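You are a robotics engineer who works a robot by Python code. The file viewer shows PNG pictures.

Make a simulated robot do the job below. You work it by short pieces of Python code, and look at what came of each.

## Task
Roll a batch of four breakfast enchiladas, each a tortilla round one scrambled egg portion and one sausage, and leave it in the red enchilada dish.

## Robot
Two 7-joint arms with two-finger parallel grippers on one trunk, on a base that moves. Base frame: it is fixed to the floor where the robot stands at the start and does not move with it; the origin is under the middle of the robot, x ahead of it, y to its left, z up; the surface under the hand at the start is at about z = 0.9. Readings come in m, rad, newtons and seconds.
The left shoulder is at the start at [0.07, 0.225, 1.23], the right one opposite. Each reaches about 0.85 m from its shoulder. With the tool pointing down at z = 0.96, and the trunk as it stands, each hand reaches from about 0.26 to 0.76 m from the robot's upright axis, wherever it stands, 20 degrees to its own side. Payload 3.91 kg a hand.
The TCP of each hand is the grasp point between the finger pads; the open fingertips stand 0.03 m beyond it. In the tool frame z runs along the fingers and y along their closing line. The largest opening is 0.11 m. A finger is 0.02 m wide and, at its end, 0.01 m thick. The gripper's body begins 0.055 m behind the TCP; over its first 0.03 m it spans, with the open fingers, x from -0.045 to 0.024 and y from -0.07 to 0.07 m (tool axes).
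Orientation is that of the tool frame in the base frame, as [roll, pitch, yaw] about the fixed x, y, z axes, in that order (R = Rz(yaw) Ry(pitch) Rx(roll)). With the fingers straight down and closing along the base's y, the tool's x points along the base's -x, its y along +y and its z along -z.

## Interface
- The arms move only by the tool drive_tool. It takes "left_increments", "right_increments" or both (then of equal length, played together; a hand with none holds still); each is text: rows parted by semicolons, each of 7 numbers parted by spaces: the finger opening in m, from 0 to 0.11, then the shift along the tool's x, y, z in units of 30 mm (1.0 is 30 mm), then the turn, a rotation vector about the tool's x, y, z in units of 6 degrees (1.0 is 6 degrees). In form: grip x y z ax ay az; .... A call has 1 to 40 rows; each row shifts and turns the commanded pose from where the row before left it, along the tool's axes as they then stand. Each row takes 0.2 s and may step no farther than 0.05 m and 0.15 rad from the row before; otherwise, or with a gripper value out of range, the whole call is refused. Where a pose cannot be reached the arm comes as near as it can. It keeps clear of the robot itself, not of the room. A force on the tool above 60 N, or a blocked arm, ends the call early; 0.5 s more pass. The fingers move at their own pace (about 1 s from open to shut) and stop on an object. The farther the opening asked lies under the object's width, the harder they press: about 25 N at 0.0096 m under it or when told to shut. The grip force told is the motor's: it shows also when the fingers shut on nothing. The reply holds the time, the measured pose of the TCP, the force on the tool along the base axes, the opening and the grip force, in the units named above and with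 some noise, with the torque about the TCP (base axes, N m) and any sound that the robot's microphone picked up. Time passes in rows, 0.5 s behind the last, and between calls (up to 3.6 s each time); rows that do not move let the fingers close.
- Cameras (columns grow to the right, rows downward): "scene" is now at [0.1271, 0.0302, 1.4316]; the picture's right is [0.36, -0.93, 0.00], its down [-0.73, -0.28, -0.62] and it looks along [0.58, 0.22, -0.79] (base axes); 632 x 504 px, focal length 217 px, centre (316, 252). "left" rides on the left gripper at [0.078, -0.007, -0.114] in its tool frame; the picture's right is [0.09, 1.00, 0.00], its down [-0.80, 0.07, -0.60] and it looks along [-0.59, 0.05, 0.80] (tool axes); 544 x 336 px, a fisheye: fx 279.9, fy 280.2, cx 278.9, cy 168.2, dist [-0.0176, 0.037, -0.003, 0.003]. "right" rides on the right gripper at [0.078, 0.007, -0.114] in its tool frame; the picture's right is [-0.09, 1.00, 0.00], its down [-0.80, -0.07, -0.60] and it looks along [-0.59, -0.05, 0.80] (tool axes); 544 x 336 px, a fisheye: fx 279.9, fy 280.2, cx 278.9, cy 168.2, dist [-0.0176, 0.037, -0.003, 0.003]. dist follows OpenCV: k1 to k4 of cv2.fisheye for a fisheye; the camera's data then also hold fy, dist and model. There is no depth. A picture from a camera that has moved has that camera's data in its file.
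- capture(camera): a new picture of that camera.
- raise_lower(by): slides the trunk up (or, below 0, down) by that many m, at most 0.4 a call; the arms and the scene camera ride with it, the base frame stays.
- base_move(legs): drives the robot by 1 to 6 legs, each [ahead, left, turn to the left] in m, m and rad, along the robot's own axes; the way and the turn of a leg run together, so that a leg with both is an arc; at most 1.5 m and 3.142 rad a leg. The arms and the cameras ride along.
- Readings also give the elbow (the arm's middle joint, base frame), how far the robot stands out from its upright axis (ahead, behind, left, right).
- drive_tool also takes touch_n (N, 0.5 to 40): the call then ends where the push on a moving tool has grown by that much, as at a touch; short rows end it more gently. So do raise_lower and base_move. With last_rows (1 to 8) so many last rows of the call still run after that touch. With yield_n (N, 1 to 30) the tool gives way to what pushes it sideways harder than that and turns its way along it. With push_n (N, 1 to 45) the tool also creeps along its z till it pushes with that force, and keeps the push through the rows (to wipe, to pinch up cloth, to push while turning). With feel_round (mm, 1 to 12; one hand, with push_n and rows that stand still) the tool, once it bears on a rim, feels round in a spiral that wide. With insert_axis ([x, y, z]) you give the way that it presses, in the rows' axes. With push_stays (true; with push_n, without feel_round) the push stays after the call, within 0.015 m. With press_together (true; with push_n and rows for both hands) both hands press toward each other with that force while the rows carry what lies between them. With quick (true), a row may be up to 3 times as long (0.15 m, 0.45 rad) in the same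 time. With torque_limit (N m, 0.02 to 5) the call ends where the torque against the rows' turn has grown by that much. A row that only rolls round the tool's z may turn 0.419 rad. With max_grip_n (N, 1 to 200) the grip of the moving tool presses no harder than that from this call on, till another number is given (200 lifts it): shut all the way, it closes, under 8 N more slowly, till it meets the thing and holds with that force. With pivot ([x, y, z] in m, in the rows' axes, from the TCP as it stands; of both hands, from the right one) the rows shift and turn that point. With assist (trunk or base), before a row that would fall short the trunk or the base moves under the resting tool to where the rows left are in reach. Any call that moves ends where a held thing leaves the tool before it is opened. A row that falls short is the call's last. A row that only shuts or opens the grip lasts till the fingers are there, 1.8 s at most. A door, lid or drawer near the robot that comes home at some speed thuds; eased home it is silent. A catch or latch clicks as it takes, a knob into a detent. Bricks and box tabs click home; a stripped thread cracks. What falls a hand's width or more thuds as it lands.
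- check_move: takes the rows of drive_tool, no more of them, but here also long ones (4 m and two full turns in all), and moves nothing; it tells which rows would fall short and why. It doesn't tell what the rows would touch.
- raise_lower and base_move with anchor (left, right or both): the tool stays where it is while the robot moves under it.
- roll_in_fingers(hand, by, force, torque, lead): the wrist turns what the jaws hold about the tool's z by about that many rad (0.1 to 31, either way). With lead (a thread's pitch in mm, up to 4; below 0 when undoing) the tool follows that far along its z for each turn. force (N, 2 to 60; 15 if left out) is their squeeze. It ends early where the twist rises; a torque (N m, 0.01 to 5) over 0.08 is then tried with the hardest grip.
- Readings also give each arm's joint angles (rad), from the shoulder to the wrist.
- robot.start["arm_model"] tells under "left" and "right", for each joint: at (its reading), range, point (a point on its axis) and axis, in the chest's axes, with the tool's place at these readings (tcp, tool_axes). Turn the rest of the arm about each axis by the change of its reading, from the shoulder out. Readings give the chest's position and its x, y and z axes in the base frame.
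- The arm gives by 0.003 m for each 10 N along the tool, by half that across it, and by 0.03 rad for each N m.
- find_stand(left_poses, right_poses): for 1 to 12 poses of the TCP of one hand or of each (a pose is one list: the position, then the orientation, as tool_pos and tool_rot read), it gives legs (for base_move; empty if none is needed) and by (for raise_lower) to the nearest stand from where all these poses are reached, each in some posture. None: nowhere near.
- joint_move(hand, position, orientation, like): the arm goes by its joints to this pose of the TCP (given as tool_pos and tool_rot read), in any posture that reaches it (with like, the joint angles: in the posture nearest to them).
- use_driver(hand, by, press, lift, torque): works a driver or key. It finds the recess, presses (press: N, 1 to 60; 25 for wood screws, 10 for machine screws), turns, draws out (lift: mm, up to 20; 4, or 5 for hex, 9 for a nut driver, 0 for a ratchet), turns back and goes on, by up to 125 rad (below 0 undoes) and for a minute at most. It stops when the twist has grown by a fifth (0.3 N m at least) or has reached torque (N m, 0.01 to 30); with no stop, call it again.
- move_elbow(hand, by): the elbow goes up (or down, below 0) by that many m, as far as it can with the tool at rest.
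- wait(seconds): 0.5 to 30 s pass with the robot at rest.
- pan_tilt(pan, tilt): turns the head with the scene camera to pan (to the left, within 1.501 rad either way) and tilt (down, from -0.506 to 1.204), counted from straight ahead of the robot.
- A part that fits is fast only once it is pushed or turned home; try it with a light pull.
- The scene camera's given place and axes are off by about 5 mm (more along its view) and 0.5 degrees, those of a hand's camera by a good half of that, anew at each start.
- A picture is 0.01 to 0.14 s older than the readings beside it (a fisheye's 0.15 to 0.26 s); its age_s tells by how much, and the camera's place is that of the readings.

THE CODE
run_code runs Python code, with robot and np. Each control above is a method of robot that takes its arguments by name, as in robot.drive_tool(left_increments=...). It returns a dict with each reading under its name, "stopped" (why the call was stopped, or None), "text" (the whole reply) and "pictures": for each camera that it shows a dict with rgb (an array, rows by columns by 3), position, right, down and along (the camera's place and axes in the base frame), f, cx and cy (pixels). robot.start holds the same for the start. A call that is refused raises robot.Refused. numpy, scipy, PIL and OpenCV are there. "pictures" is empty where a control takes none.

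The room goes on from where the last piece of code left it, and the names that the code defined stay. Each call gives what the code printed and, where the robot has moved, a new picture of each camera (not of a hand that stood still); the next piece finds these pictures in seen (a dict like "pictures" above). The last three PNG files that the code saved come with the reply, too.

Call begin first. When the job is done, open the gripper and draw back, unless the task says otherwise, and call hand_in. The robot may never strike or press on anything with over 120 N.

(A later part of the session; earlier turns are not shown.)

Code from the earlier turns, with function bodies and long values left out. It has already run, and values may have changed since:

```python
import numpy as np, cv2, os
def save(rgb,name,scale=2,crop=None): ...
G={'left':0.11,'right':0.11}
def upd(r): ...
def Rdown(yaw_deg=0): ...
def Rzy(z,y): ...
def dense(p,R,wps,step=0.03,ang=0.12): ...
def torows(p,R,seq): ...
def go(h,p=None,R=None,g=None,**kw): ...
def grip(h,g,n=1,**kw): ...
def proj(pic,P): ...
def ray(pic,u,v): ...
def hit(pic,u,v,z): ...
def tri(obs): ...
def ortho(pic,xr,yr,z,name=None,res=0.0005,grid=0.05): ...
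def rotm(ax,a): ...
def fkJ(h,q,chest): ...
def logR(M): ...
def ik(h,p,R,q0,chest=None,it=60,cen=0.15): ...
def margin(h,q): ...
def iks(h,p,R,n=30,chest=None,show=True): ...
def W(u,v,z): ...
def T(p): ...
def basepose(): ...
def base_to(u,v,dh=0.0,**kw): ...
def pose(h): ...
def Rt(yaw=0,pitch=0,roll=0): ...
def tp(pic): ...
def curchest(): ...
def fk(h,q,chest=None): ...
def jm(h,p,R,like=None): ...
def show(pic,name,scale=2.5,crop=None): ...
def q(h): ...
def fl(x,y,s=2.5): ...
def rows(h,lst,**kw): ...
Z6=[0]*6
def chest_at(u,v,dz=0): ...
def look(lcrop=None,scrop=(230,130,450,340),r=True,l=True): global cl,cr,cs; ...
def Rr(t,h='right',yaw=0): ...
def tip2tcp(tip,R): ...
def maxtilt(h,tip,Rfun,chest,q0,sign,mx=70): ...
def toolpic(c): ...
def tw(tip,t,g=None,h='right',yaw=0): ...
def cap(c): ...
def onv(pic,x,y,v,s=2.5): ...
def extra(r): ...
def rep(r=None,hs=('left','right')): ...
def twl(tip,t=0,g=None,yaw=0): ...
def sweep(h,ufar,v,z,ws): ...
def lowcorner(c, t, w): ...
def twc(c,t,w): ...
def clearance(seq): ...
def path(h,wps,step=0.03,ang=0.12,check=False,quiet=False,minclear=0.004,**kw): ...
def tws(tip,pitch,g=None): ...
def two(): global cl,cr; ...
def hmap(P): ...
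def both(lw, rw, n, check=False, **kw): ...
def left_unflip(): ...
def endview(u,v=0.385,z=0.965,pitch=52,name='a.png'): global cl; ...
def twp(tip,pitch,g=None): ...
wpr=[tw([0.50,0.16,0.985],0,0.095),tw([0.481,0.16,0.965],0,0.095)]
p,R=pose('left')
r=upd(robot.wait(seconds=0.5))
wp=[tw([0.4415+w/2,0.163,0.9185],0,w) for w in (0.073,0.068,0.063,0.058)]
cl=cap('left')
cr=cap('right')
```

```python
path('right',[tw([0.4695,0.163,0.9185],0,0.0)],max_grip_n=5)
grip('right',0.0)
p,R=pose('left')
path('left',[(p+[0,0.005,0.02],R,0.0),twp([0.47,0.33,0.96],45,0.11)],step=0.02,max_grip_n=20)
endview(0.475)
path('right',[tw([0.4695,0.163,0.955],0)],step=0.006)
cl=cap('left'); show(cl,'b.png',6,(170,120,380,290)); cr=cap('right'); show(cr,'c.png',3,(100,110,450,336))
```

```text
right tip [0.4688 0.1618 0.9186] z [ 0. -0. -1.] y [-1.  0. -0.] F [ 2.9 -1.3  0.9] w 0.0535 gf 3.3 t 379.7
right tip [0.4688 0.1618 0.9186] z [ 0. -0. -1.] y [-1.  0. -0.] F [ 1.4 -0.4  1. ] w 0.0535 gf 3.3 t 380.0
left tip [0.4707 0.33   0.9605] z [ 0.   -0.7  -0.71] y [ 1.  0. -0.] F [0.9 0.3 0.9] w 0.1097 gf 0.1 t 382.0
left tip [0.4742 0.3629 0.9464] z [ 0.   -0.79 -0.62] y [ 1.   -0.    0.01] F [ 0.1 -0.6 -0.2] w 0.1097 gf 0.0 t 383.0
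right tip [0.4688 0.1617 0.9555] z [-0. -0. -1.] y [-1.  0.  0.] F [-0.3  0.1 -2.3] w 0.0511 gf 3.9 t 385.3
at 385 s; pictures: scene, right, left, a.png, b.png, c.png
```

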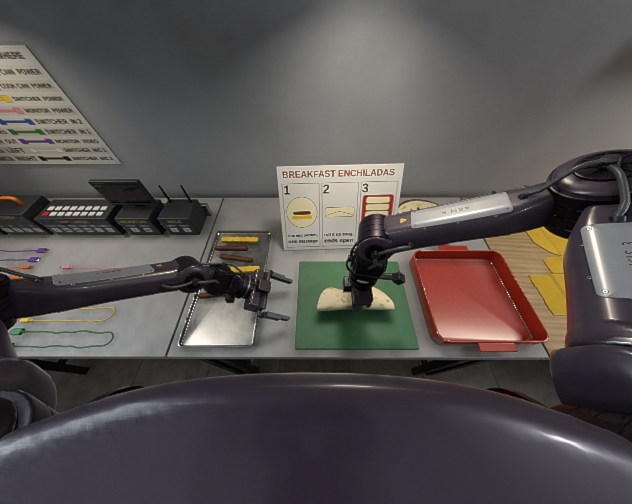

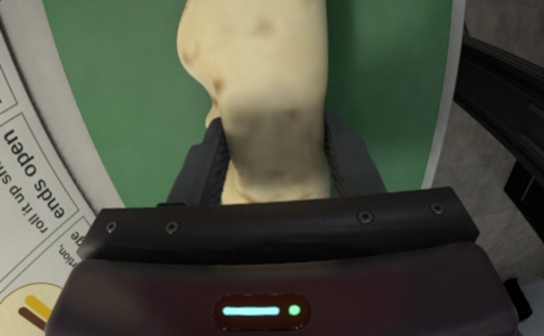

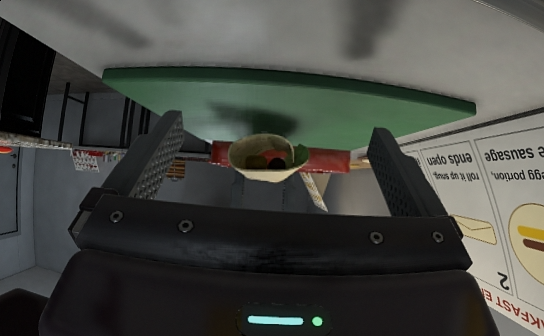

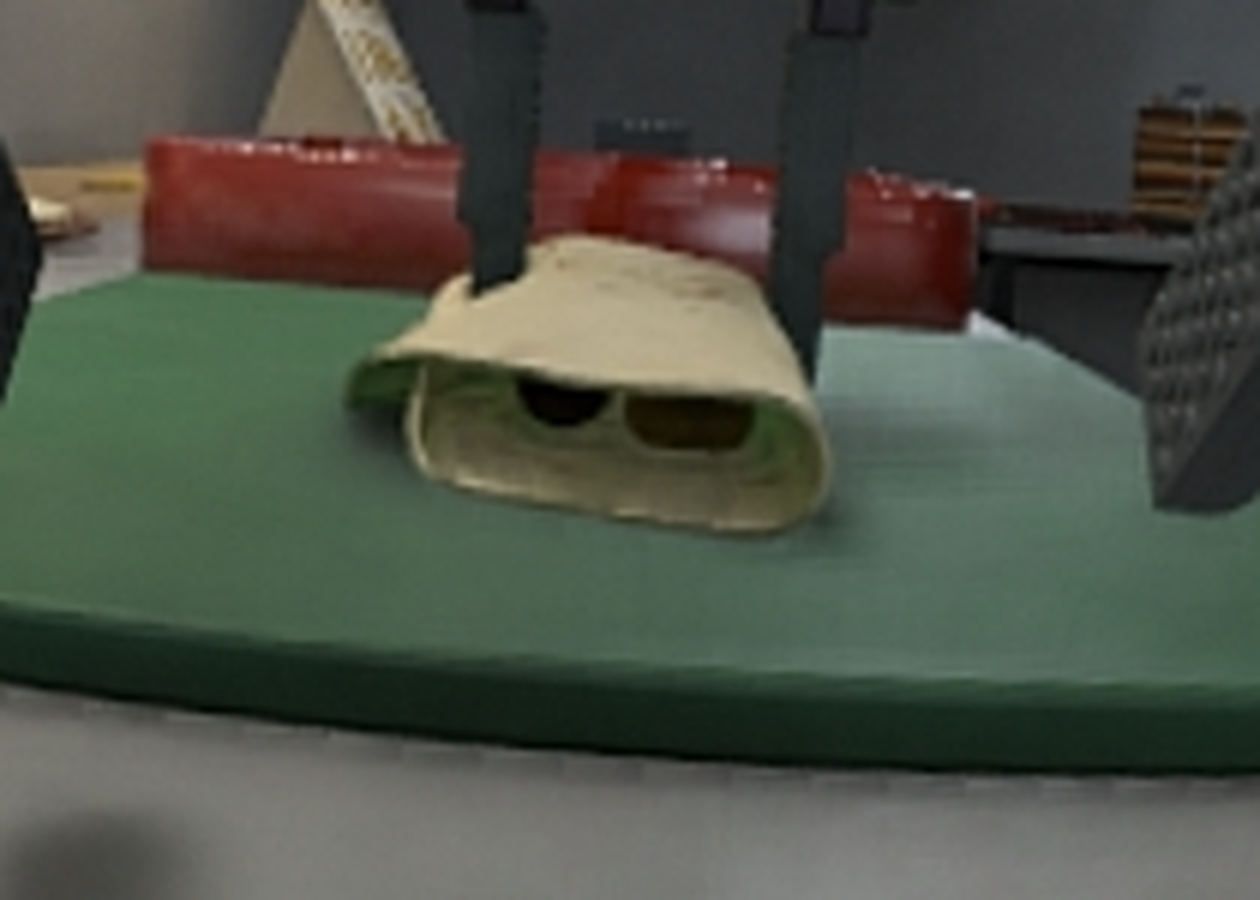

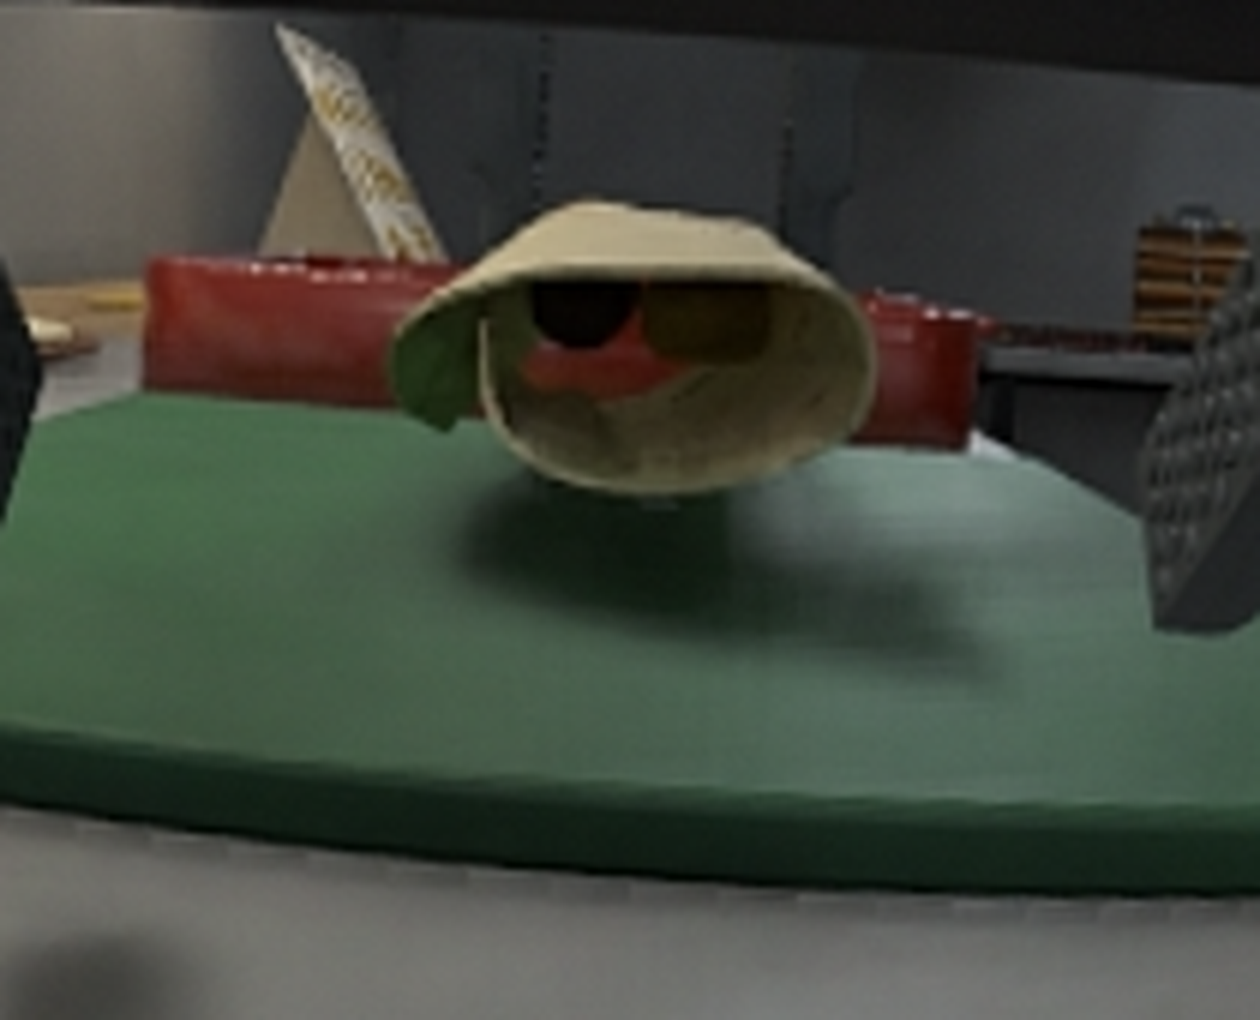

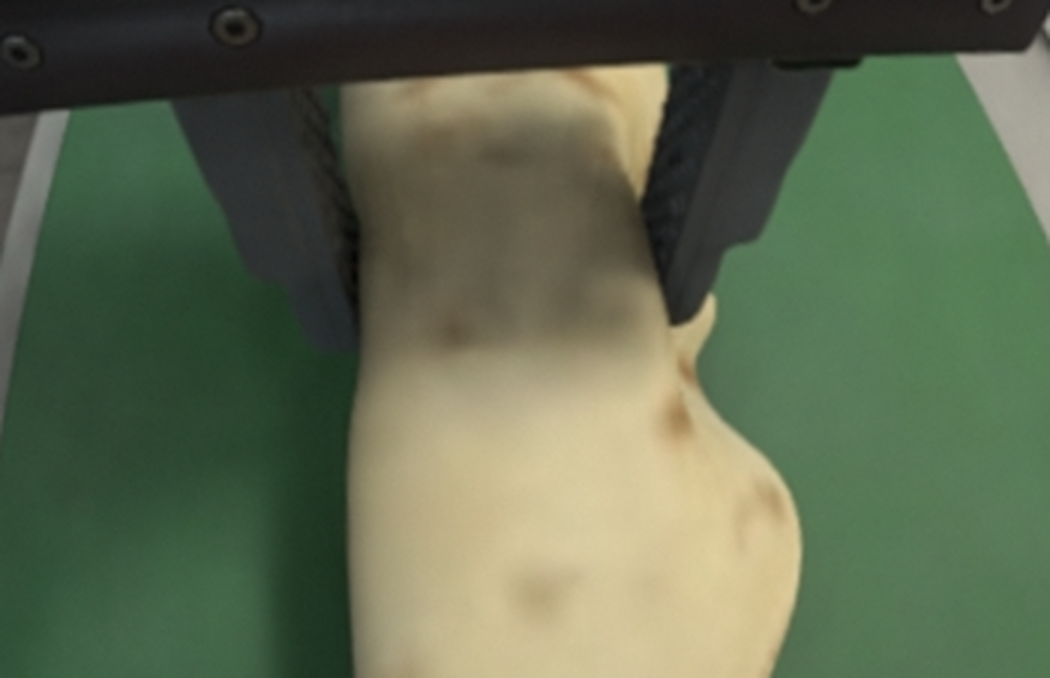

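```python
def farcorner(c,t,w):
    return np.array(c,float)+Rr(t).apply([0,w/2,0])
def twf(c,t,w=0.051,g=None,yaw=0): return tw(farcorner(c,t,w),t,g)
path('right',[twf([0.47,0.163,0.965],20),twf([0.455,0.163,0.955],42)],step=0.008,ang=0.08)
cl=cap('left'); show(cl,'a.png',6,(170,120,380,290))
path('right',[twf([0.47,0.163,0.935],42),twf([0.49,0.163,0.924],42)],step=0.004,ang=0.08)
cl=cap('left'); show(cl,'b.png',6,(170,120,380,290)); cr=cap('right'); show(cr,'c.png',3,(100,110,450,336))
```

```text
right tip [0.4373 0.1627 0.972 ] z [-0.67 -0.   -0.74] y [-0.74 -0.    0.67] F [ 0.1 -0.6 -0.7] w 0.0512 gf 3.7 t 388.0
right tip [0.4702 0.1626 0.9415] z [-0.67 -0.   -0.74] y [-0.74 -0.    0.67] F [ 0.1 -0.  -0.9] w 0.0511 gf 4.1 t 391.7
at 392 s; pictures: scene, right, a.png, b.png, c.png
```

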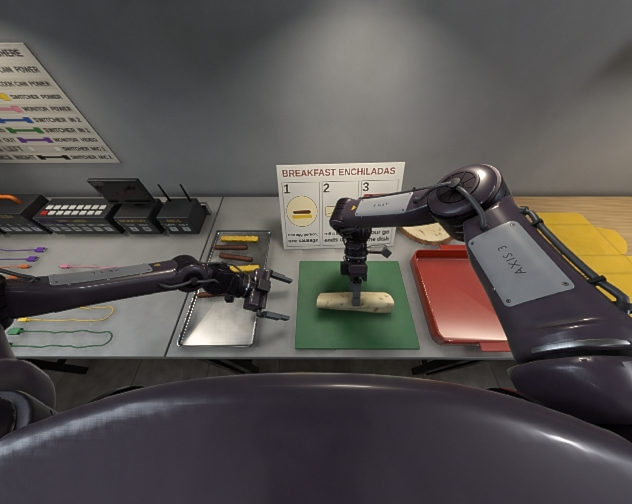

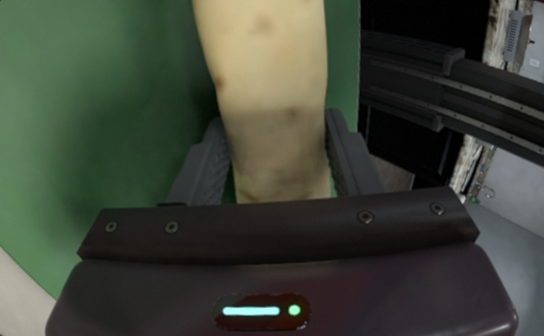

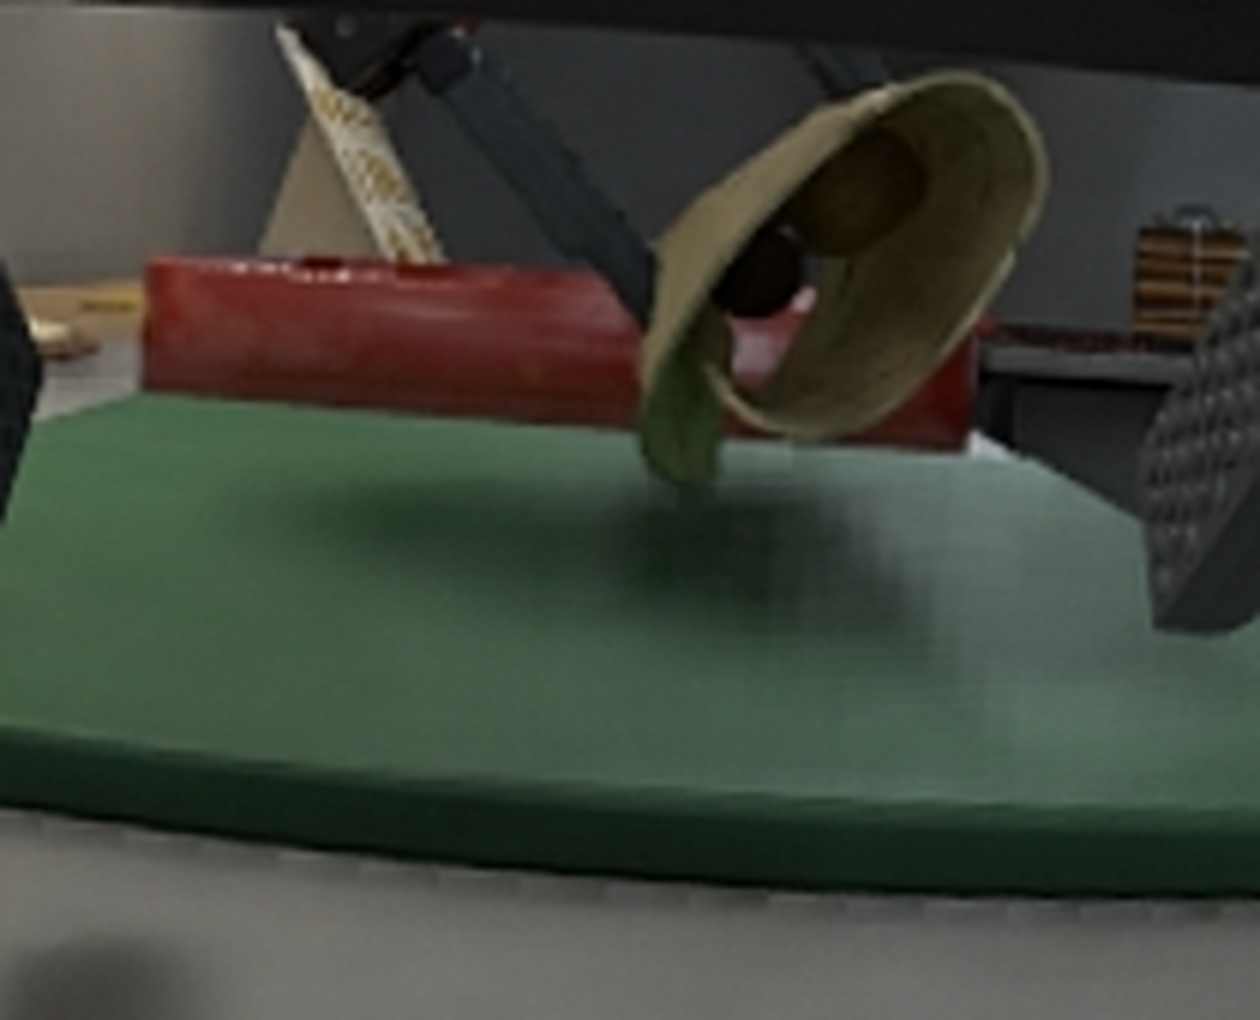

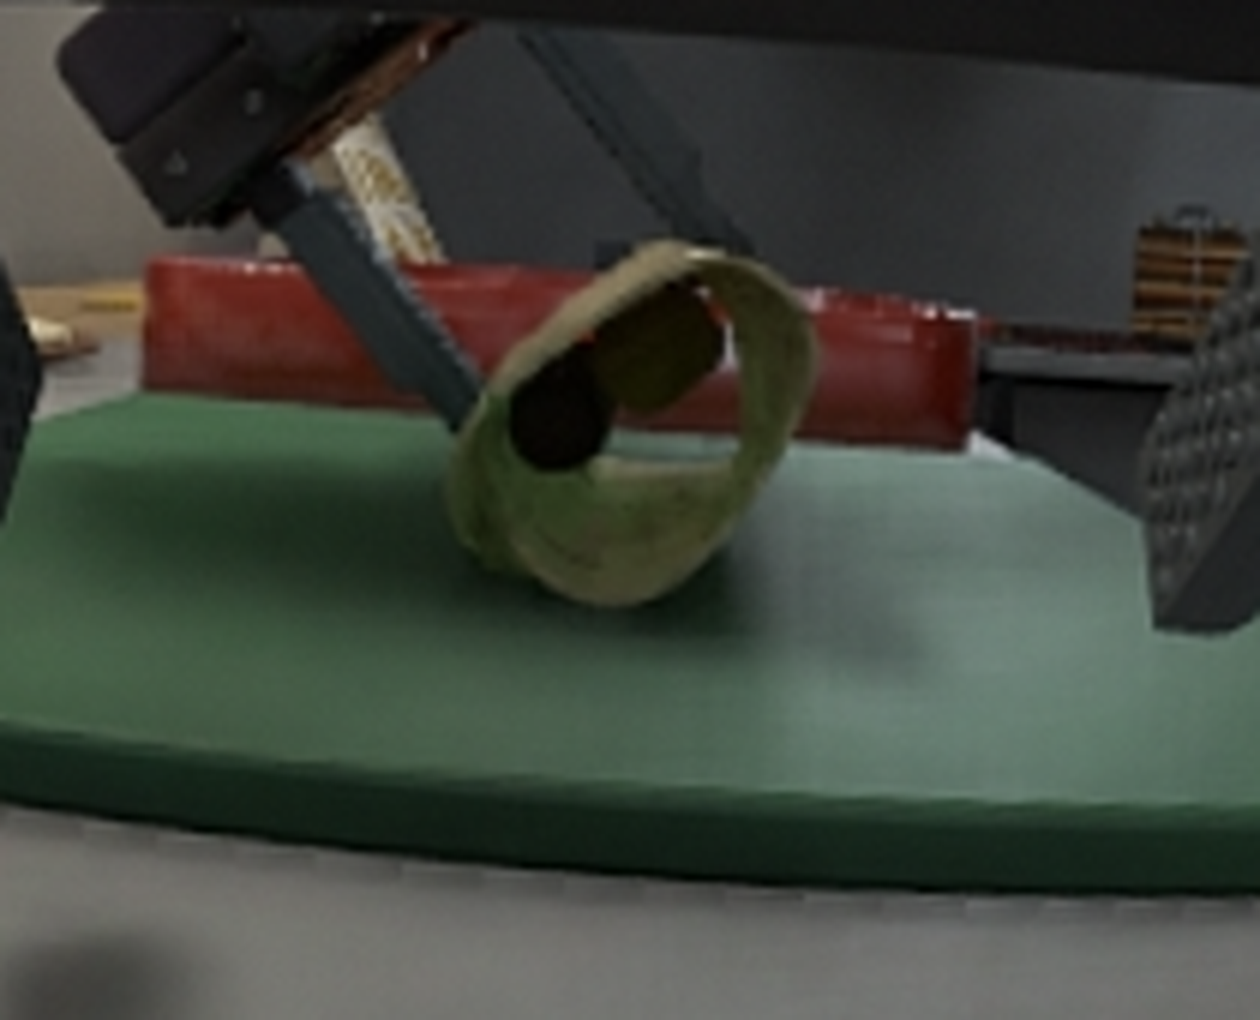

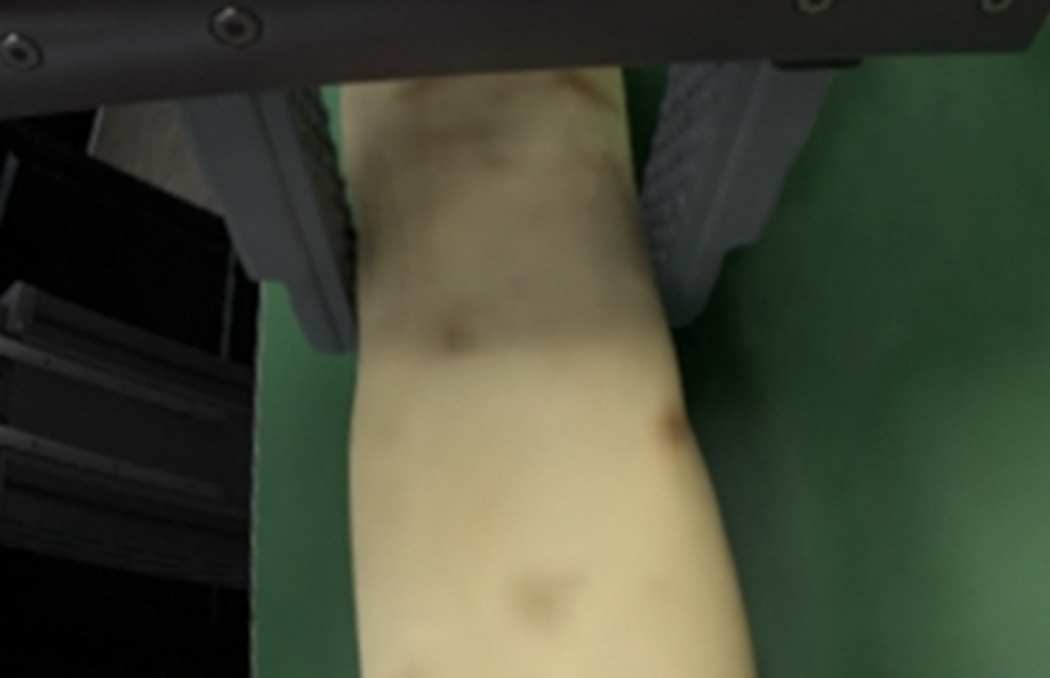

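```python
path('right',[twf([0.502,0.163,0.9215],35),twf([0.51,0.163,0.920],15),twf([0.513,0.163,0.9205],2)],step=0.004,ang=0.06)
cl=cap('left'); show(cl,'a.png',6,(170,140,380,290))
path('right',[twf([0.513,0.163,0.9205],2,g=0.056),twf([0.513,0.163,0.9205],2,g=0.062),twf([0.513,0.163,0.9205],2,g=0.066),twf([0.513,0.163,0.9205],2,g=0.066),twf([0.513,0.163,0.97],0,g=0.066),tw([0.48,0.10,1.0],0,0.11)],step=0.012,max_grip_n=20)
robot.wait(seconds=1.0)
cl=cap('left'); show(cl,'b.png',6,(170,140,380,290)); cr=cap('right'); ortho(cr,(0.40,0.58),(0.02,0.30),0.928,'c.png',res=0.0003,grid=0.02);
```

```text
right tip [0.4869 0.1636 0.9207] z [-0.04 -0.   -1.  ] y [-1.    0.    0.04] F [-0.6 -0.1  0.8] w 0.0516 gf 4.6 t 395.2
right tip [0.4789 0.1    1.0005] z [ 0.01  0.   -1.  ] y [-1.    0.   -0.01] F [-0.3  0.5  0.2] w 0.11 gf 0.1 t 398.9
at 400 s; pictures: scene, right, a.png, b.png, c.png
```

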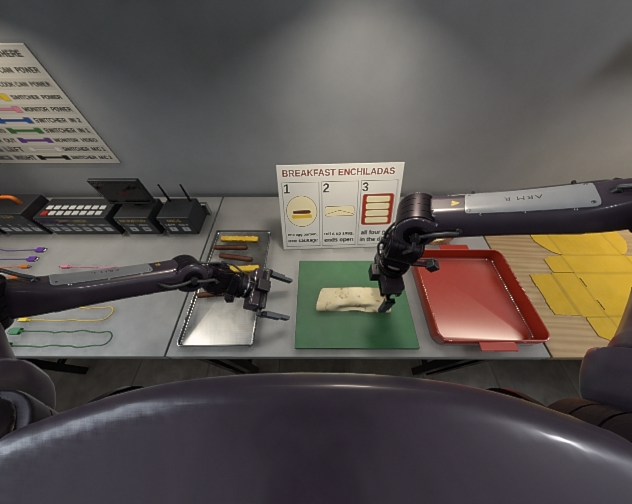

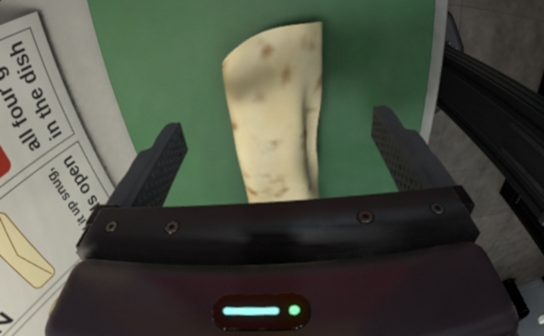

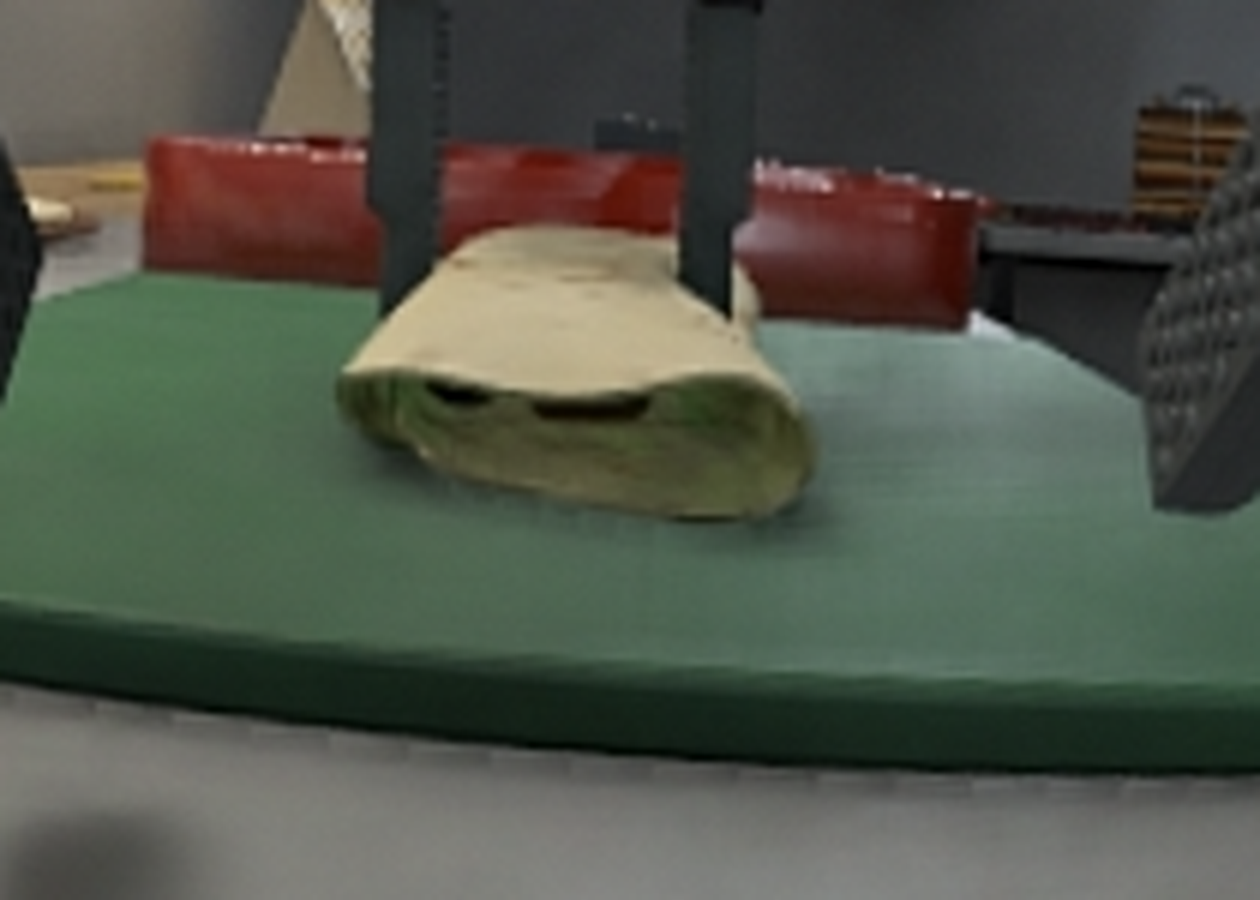

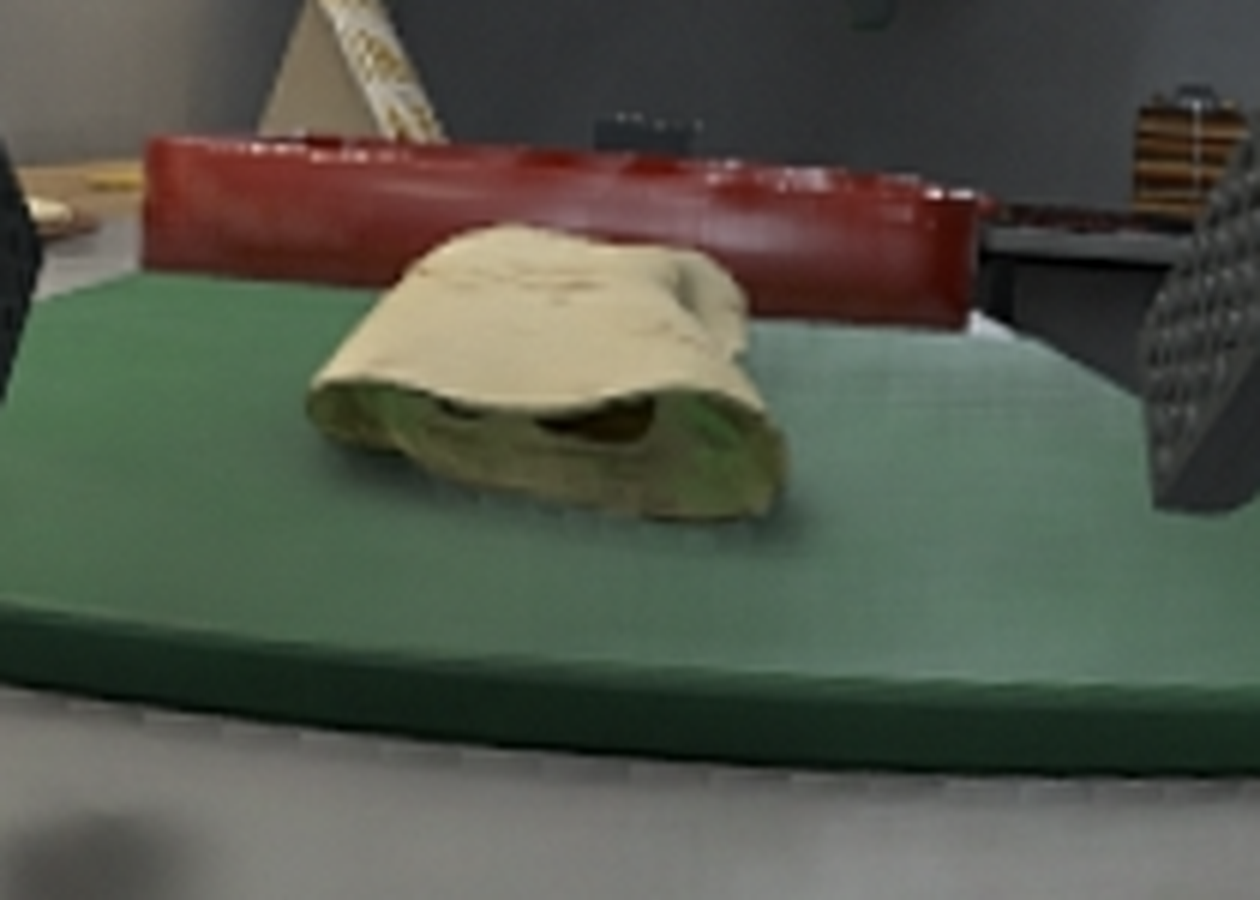

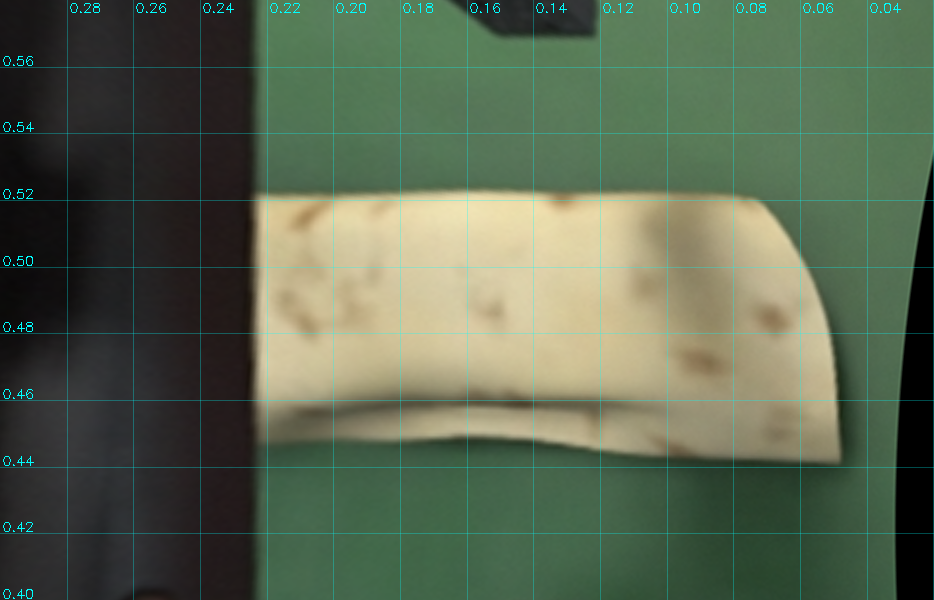

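```python
path('right',[tw([0.472,0.16,0.96],0,0.0)],max_grip_n=200)
grip('right',0.0)
path('right',[tw([0.472,0.16,0.945],0,0.0)],step=0.008,max_grip_n=20)
path('right',[tw([0.472,0.16,0.93],0,0.0)],step=0.0015,touch_n=1.8)
def rel(h,dw,n,g=None):
    d=pose(h)[1].inv().apply(np.array(dw,float)/n)/0.03
    return [[G[h] if g is None else g,*d,0,0,0]]*n
rows('right',[[0.0]+Z6]*2+rel('right',[0.014,0,0],10),push_n=2.0)
cl=cap('left'); show(cl,'a.png',6,(170,140,380,290)); cr=cap('right'); show(cr,'c.png',3,(100,110,450,336))
```

```text
right tip [0.4712 0.1604 0.9593] z [-0.  0. -1.] y [-1.  0.  0.] F [-0.4  0.4  0.4] w 0.026 gf 0.1 t 400.9
right tip [0.4717 0.1607 0.9597] z [-0.  0. -1.] y [-1.  0.  0.] F [ 0.5  0.4 -0.5] w 0.0 gf 18.3 t 401.3
right tip [0.4718 0.1574 0.9447] z [ 0.  0. -1.] y [-1.   -0.01 -0.  ] F [-0.  -0.6 -0.5] w 0.0 gf 18.2 t 402.1
right tip [0.473  0.1595 0.9376] z [-0.  0. -1.] y [-1.  0.  0.] F [-0.3  0.4  0.1] w 0.0 gf 17.6 t 404.1
   >> stopped in row 8 (right hand): the force on the tool changed by as much as was asked; the commanded pose now lies on the row's line, as far along as the tool got
right tip [0.4875 0.1607 0.9384] z [-0.  0. -1.] y [-1.  0.  0.] F [-1.2 -0.2  1.1] w 0.0 gf 17.9 t 407.0
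at 407 s; pictures: scene, right, a.png, c.png
```

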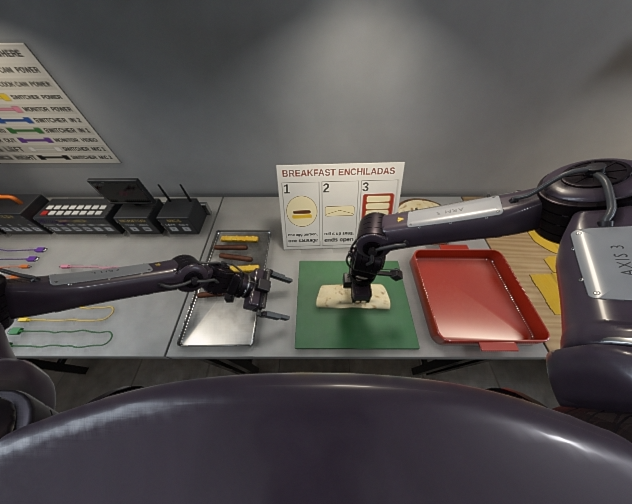

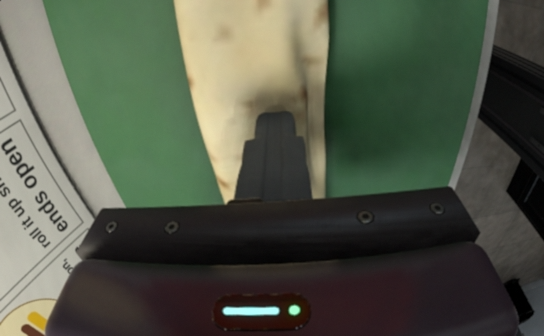

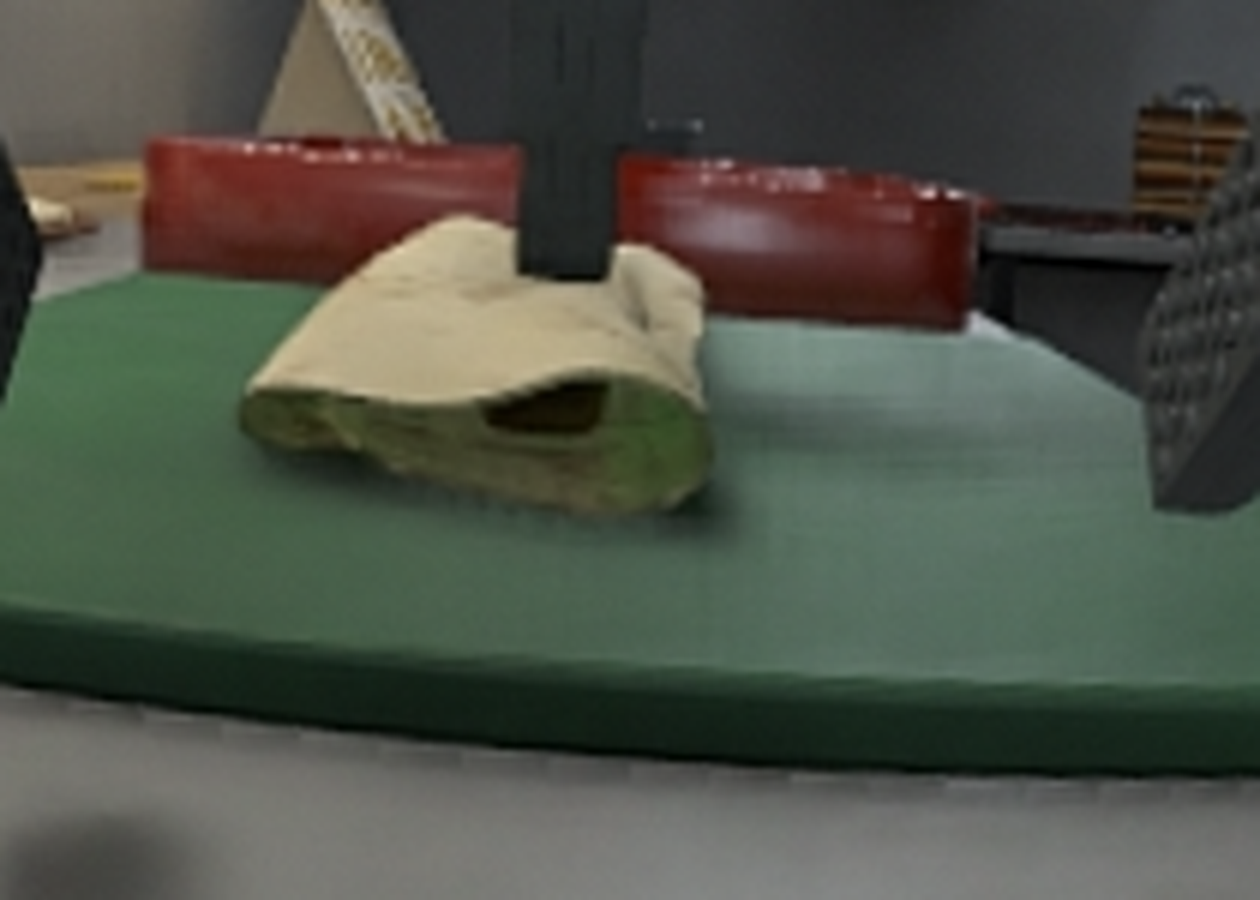

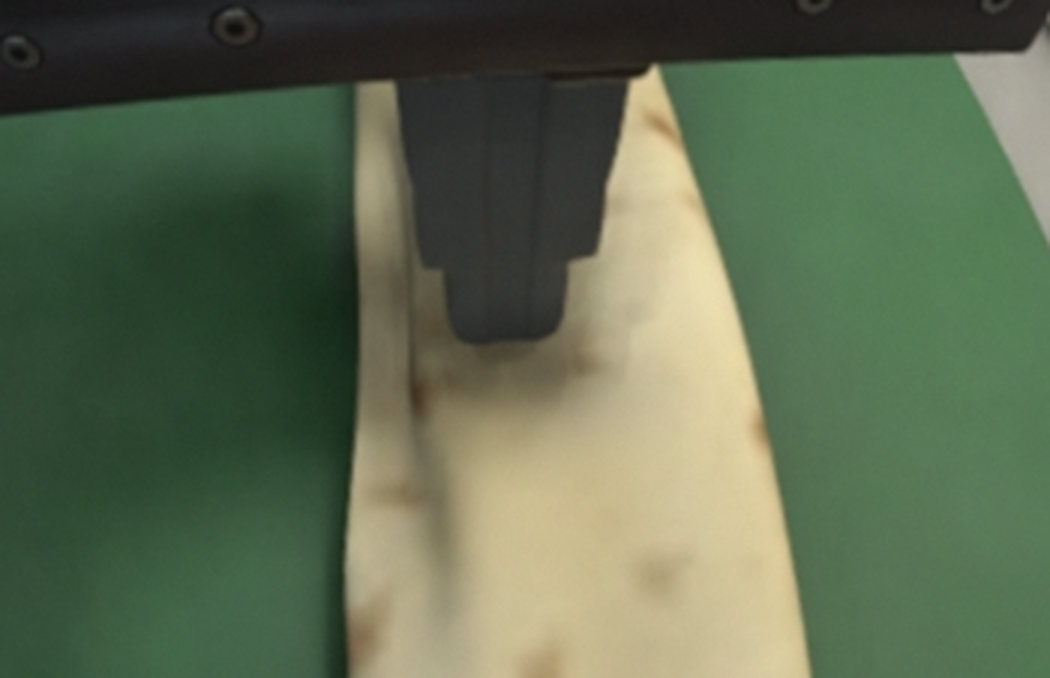

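```python
def twNF(N,F,v):
    # inner tip corners of near and far finger as (u,z)
    d=np.array(N)-np.array(F); w=float(np.hypot(*d)); t=np.degrees(np.arctan2(d[1],-d[0])); c=(np.array(N)+np.array(F))/2
    return tw([c[0],v,c[1]],t,w)
path('right',[tw([0.4875,0.16,0.95],0,0.0),twNF((0.479,0.965),(0.541,0.947),0.163)],step=0.01,max_grip_n=20)
grip('right',G['right'])
path('right',[twNF((0.479,0.944),(0.541,0.926),0.163)],step=0.007)
path('right',[twNF((0.479,0.930),(0.541,0.912),0.163)],step=0.0015,touch_n=2.5)
r=upd(robot.wait(seconds=0.5)); rep(r,('right',))
cl=cap('left'); show(cl,'a.png',6,(170,140,380,290)); cr=cap('right'); show(cr,'c.png',3,(100,110,450,336))
```

```text
right tip [0.5101 0.1637 0.9548] z [-0.28 -0.   -0.96] y [-0.96  0.    0.28] F [ 0.4 -0.3  0.8] w 0.0638 gf 0.0 t 408.7
right tip [0.5106 0.1638 0.9547] z [-0.28 -0.   -0.96] y [-0.96  0.    0.28] F [ 0.1  0.  -0.6] w 0.0638 gf 0.0 t 409.0
right tip [0.5096 0.1622 0.9345] z [-0.27  0.   -0.96] y [-0.96 -0.    0.27] F [-0.7  0.   0.2] w 0.0638 gf 0.0 t 410.1
right tip [0.5102 0.1623 0.9275] z [-0.28  0.   -0.96] y [-0.96 -0.    0.28] F [0.8 0.4 0.8] w 0.0638 gf 0.2 t 412.2
   >> stopped in row 8 (right hand): the force on the tool changed by as much as was asked; the commanded pose now lies on the row's line, as far along as the tool got
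right tip [0.5103 0.1623 0.9276] z [-0.28  0.   -0.96] y [-0.96 -0.    0.28] F [0.  0.1 0.1] w 0.0638 gf 0.0 t 412.7
at 413 s; pictures: scene, right, a.png, c.png
```

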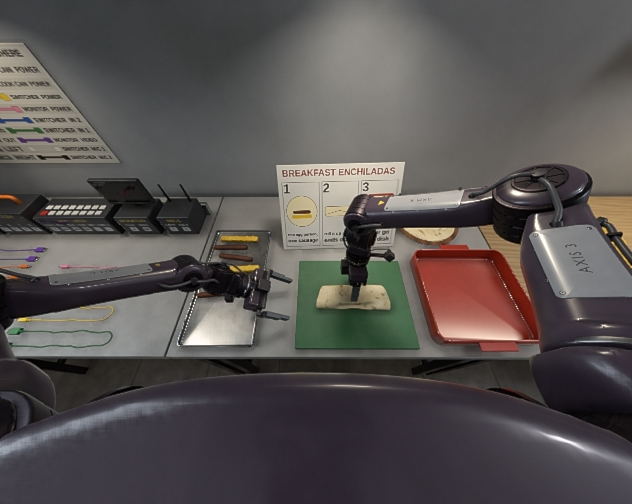

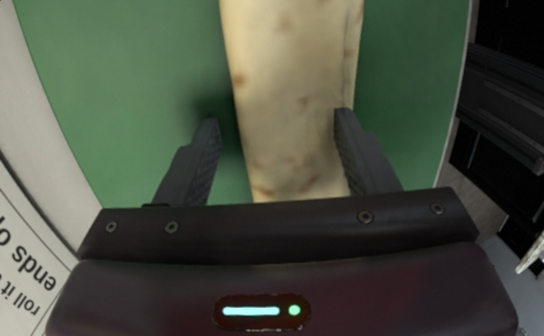

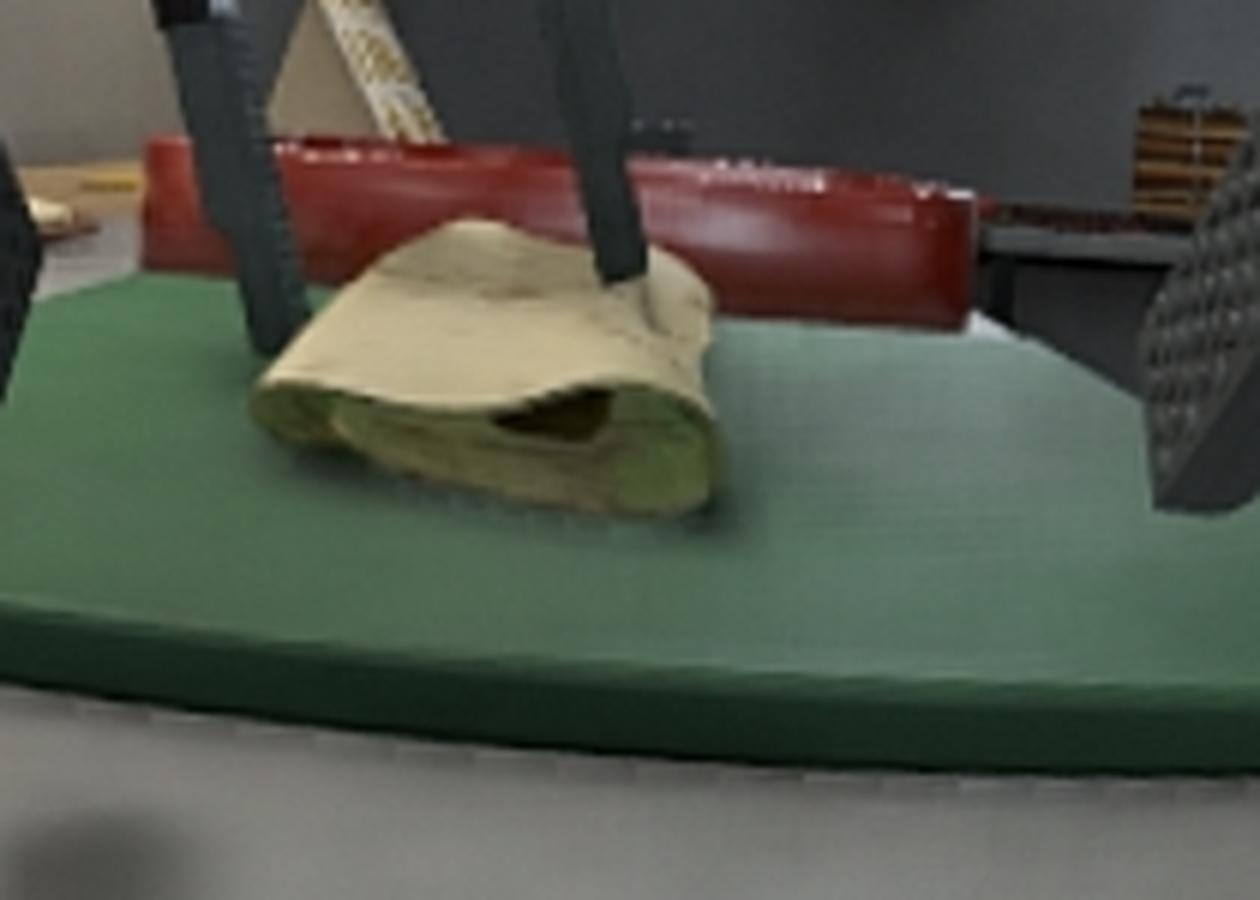

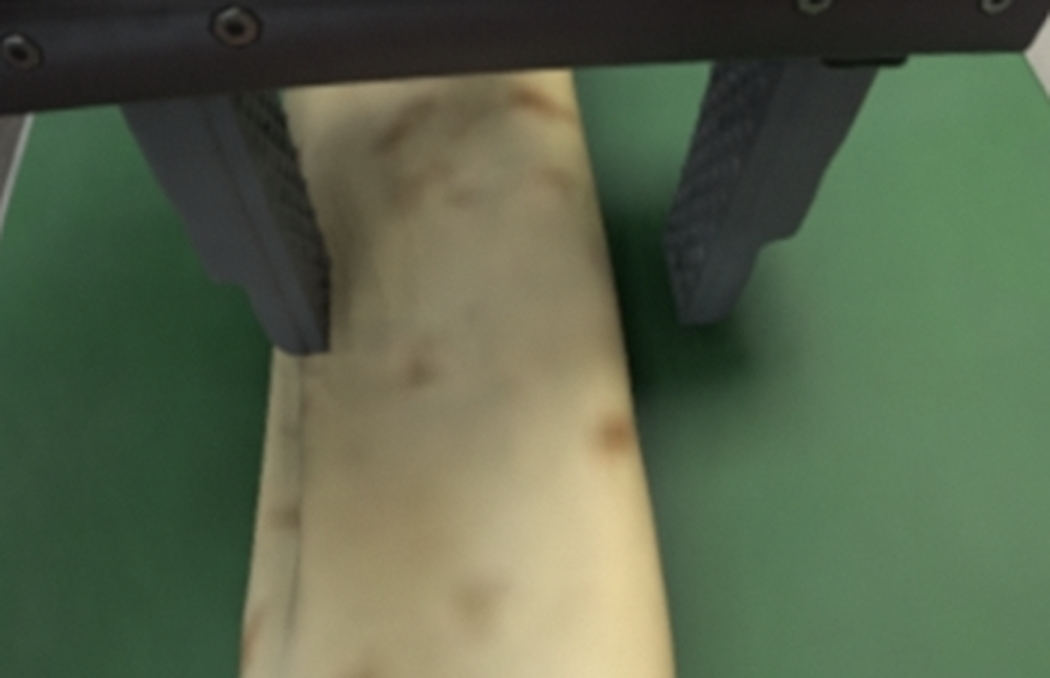

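```python
cs=cap('scene'); show(cs,'a.png',2)
cl=cap('left'); show(cl,'b.png',6,(170,140,380,290))
cr=cap('right'); show(cr,'c.png',2.5)
```

```text
at 413 s; pictures: a.png, b.png, c.png
```

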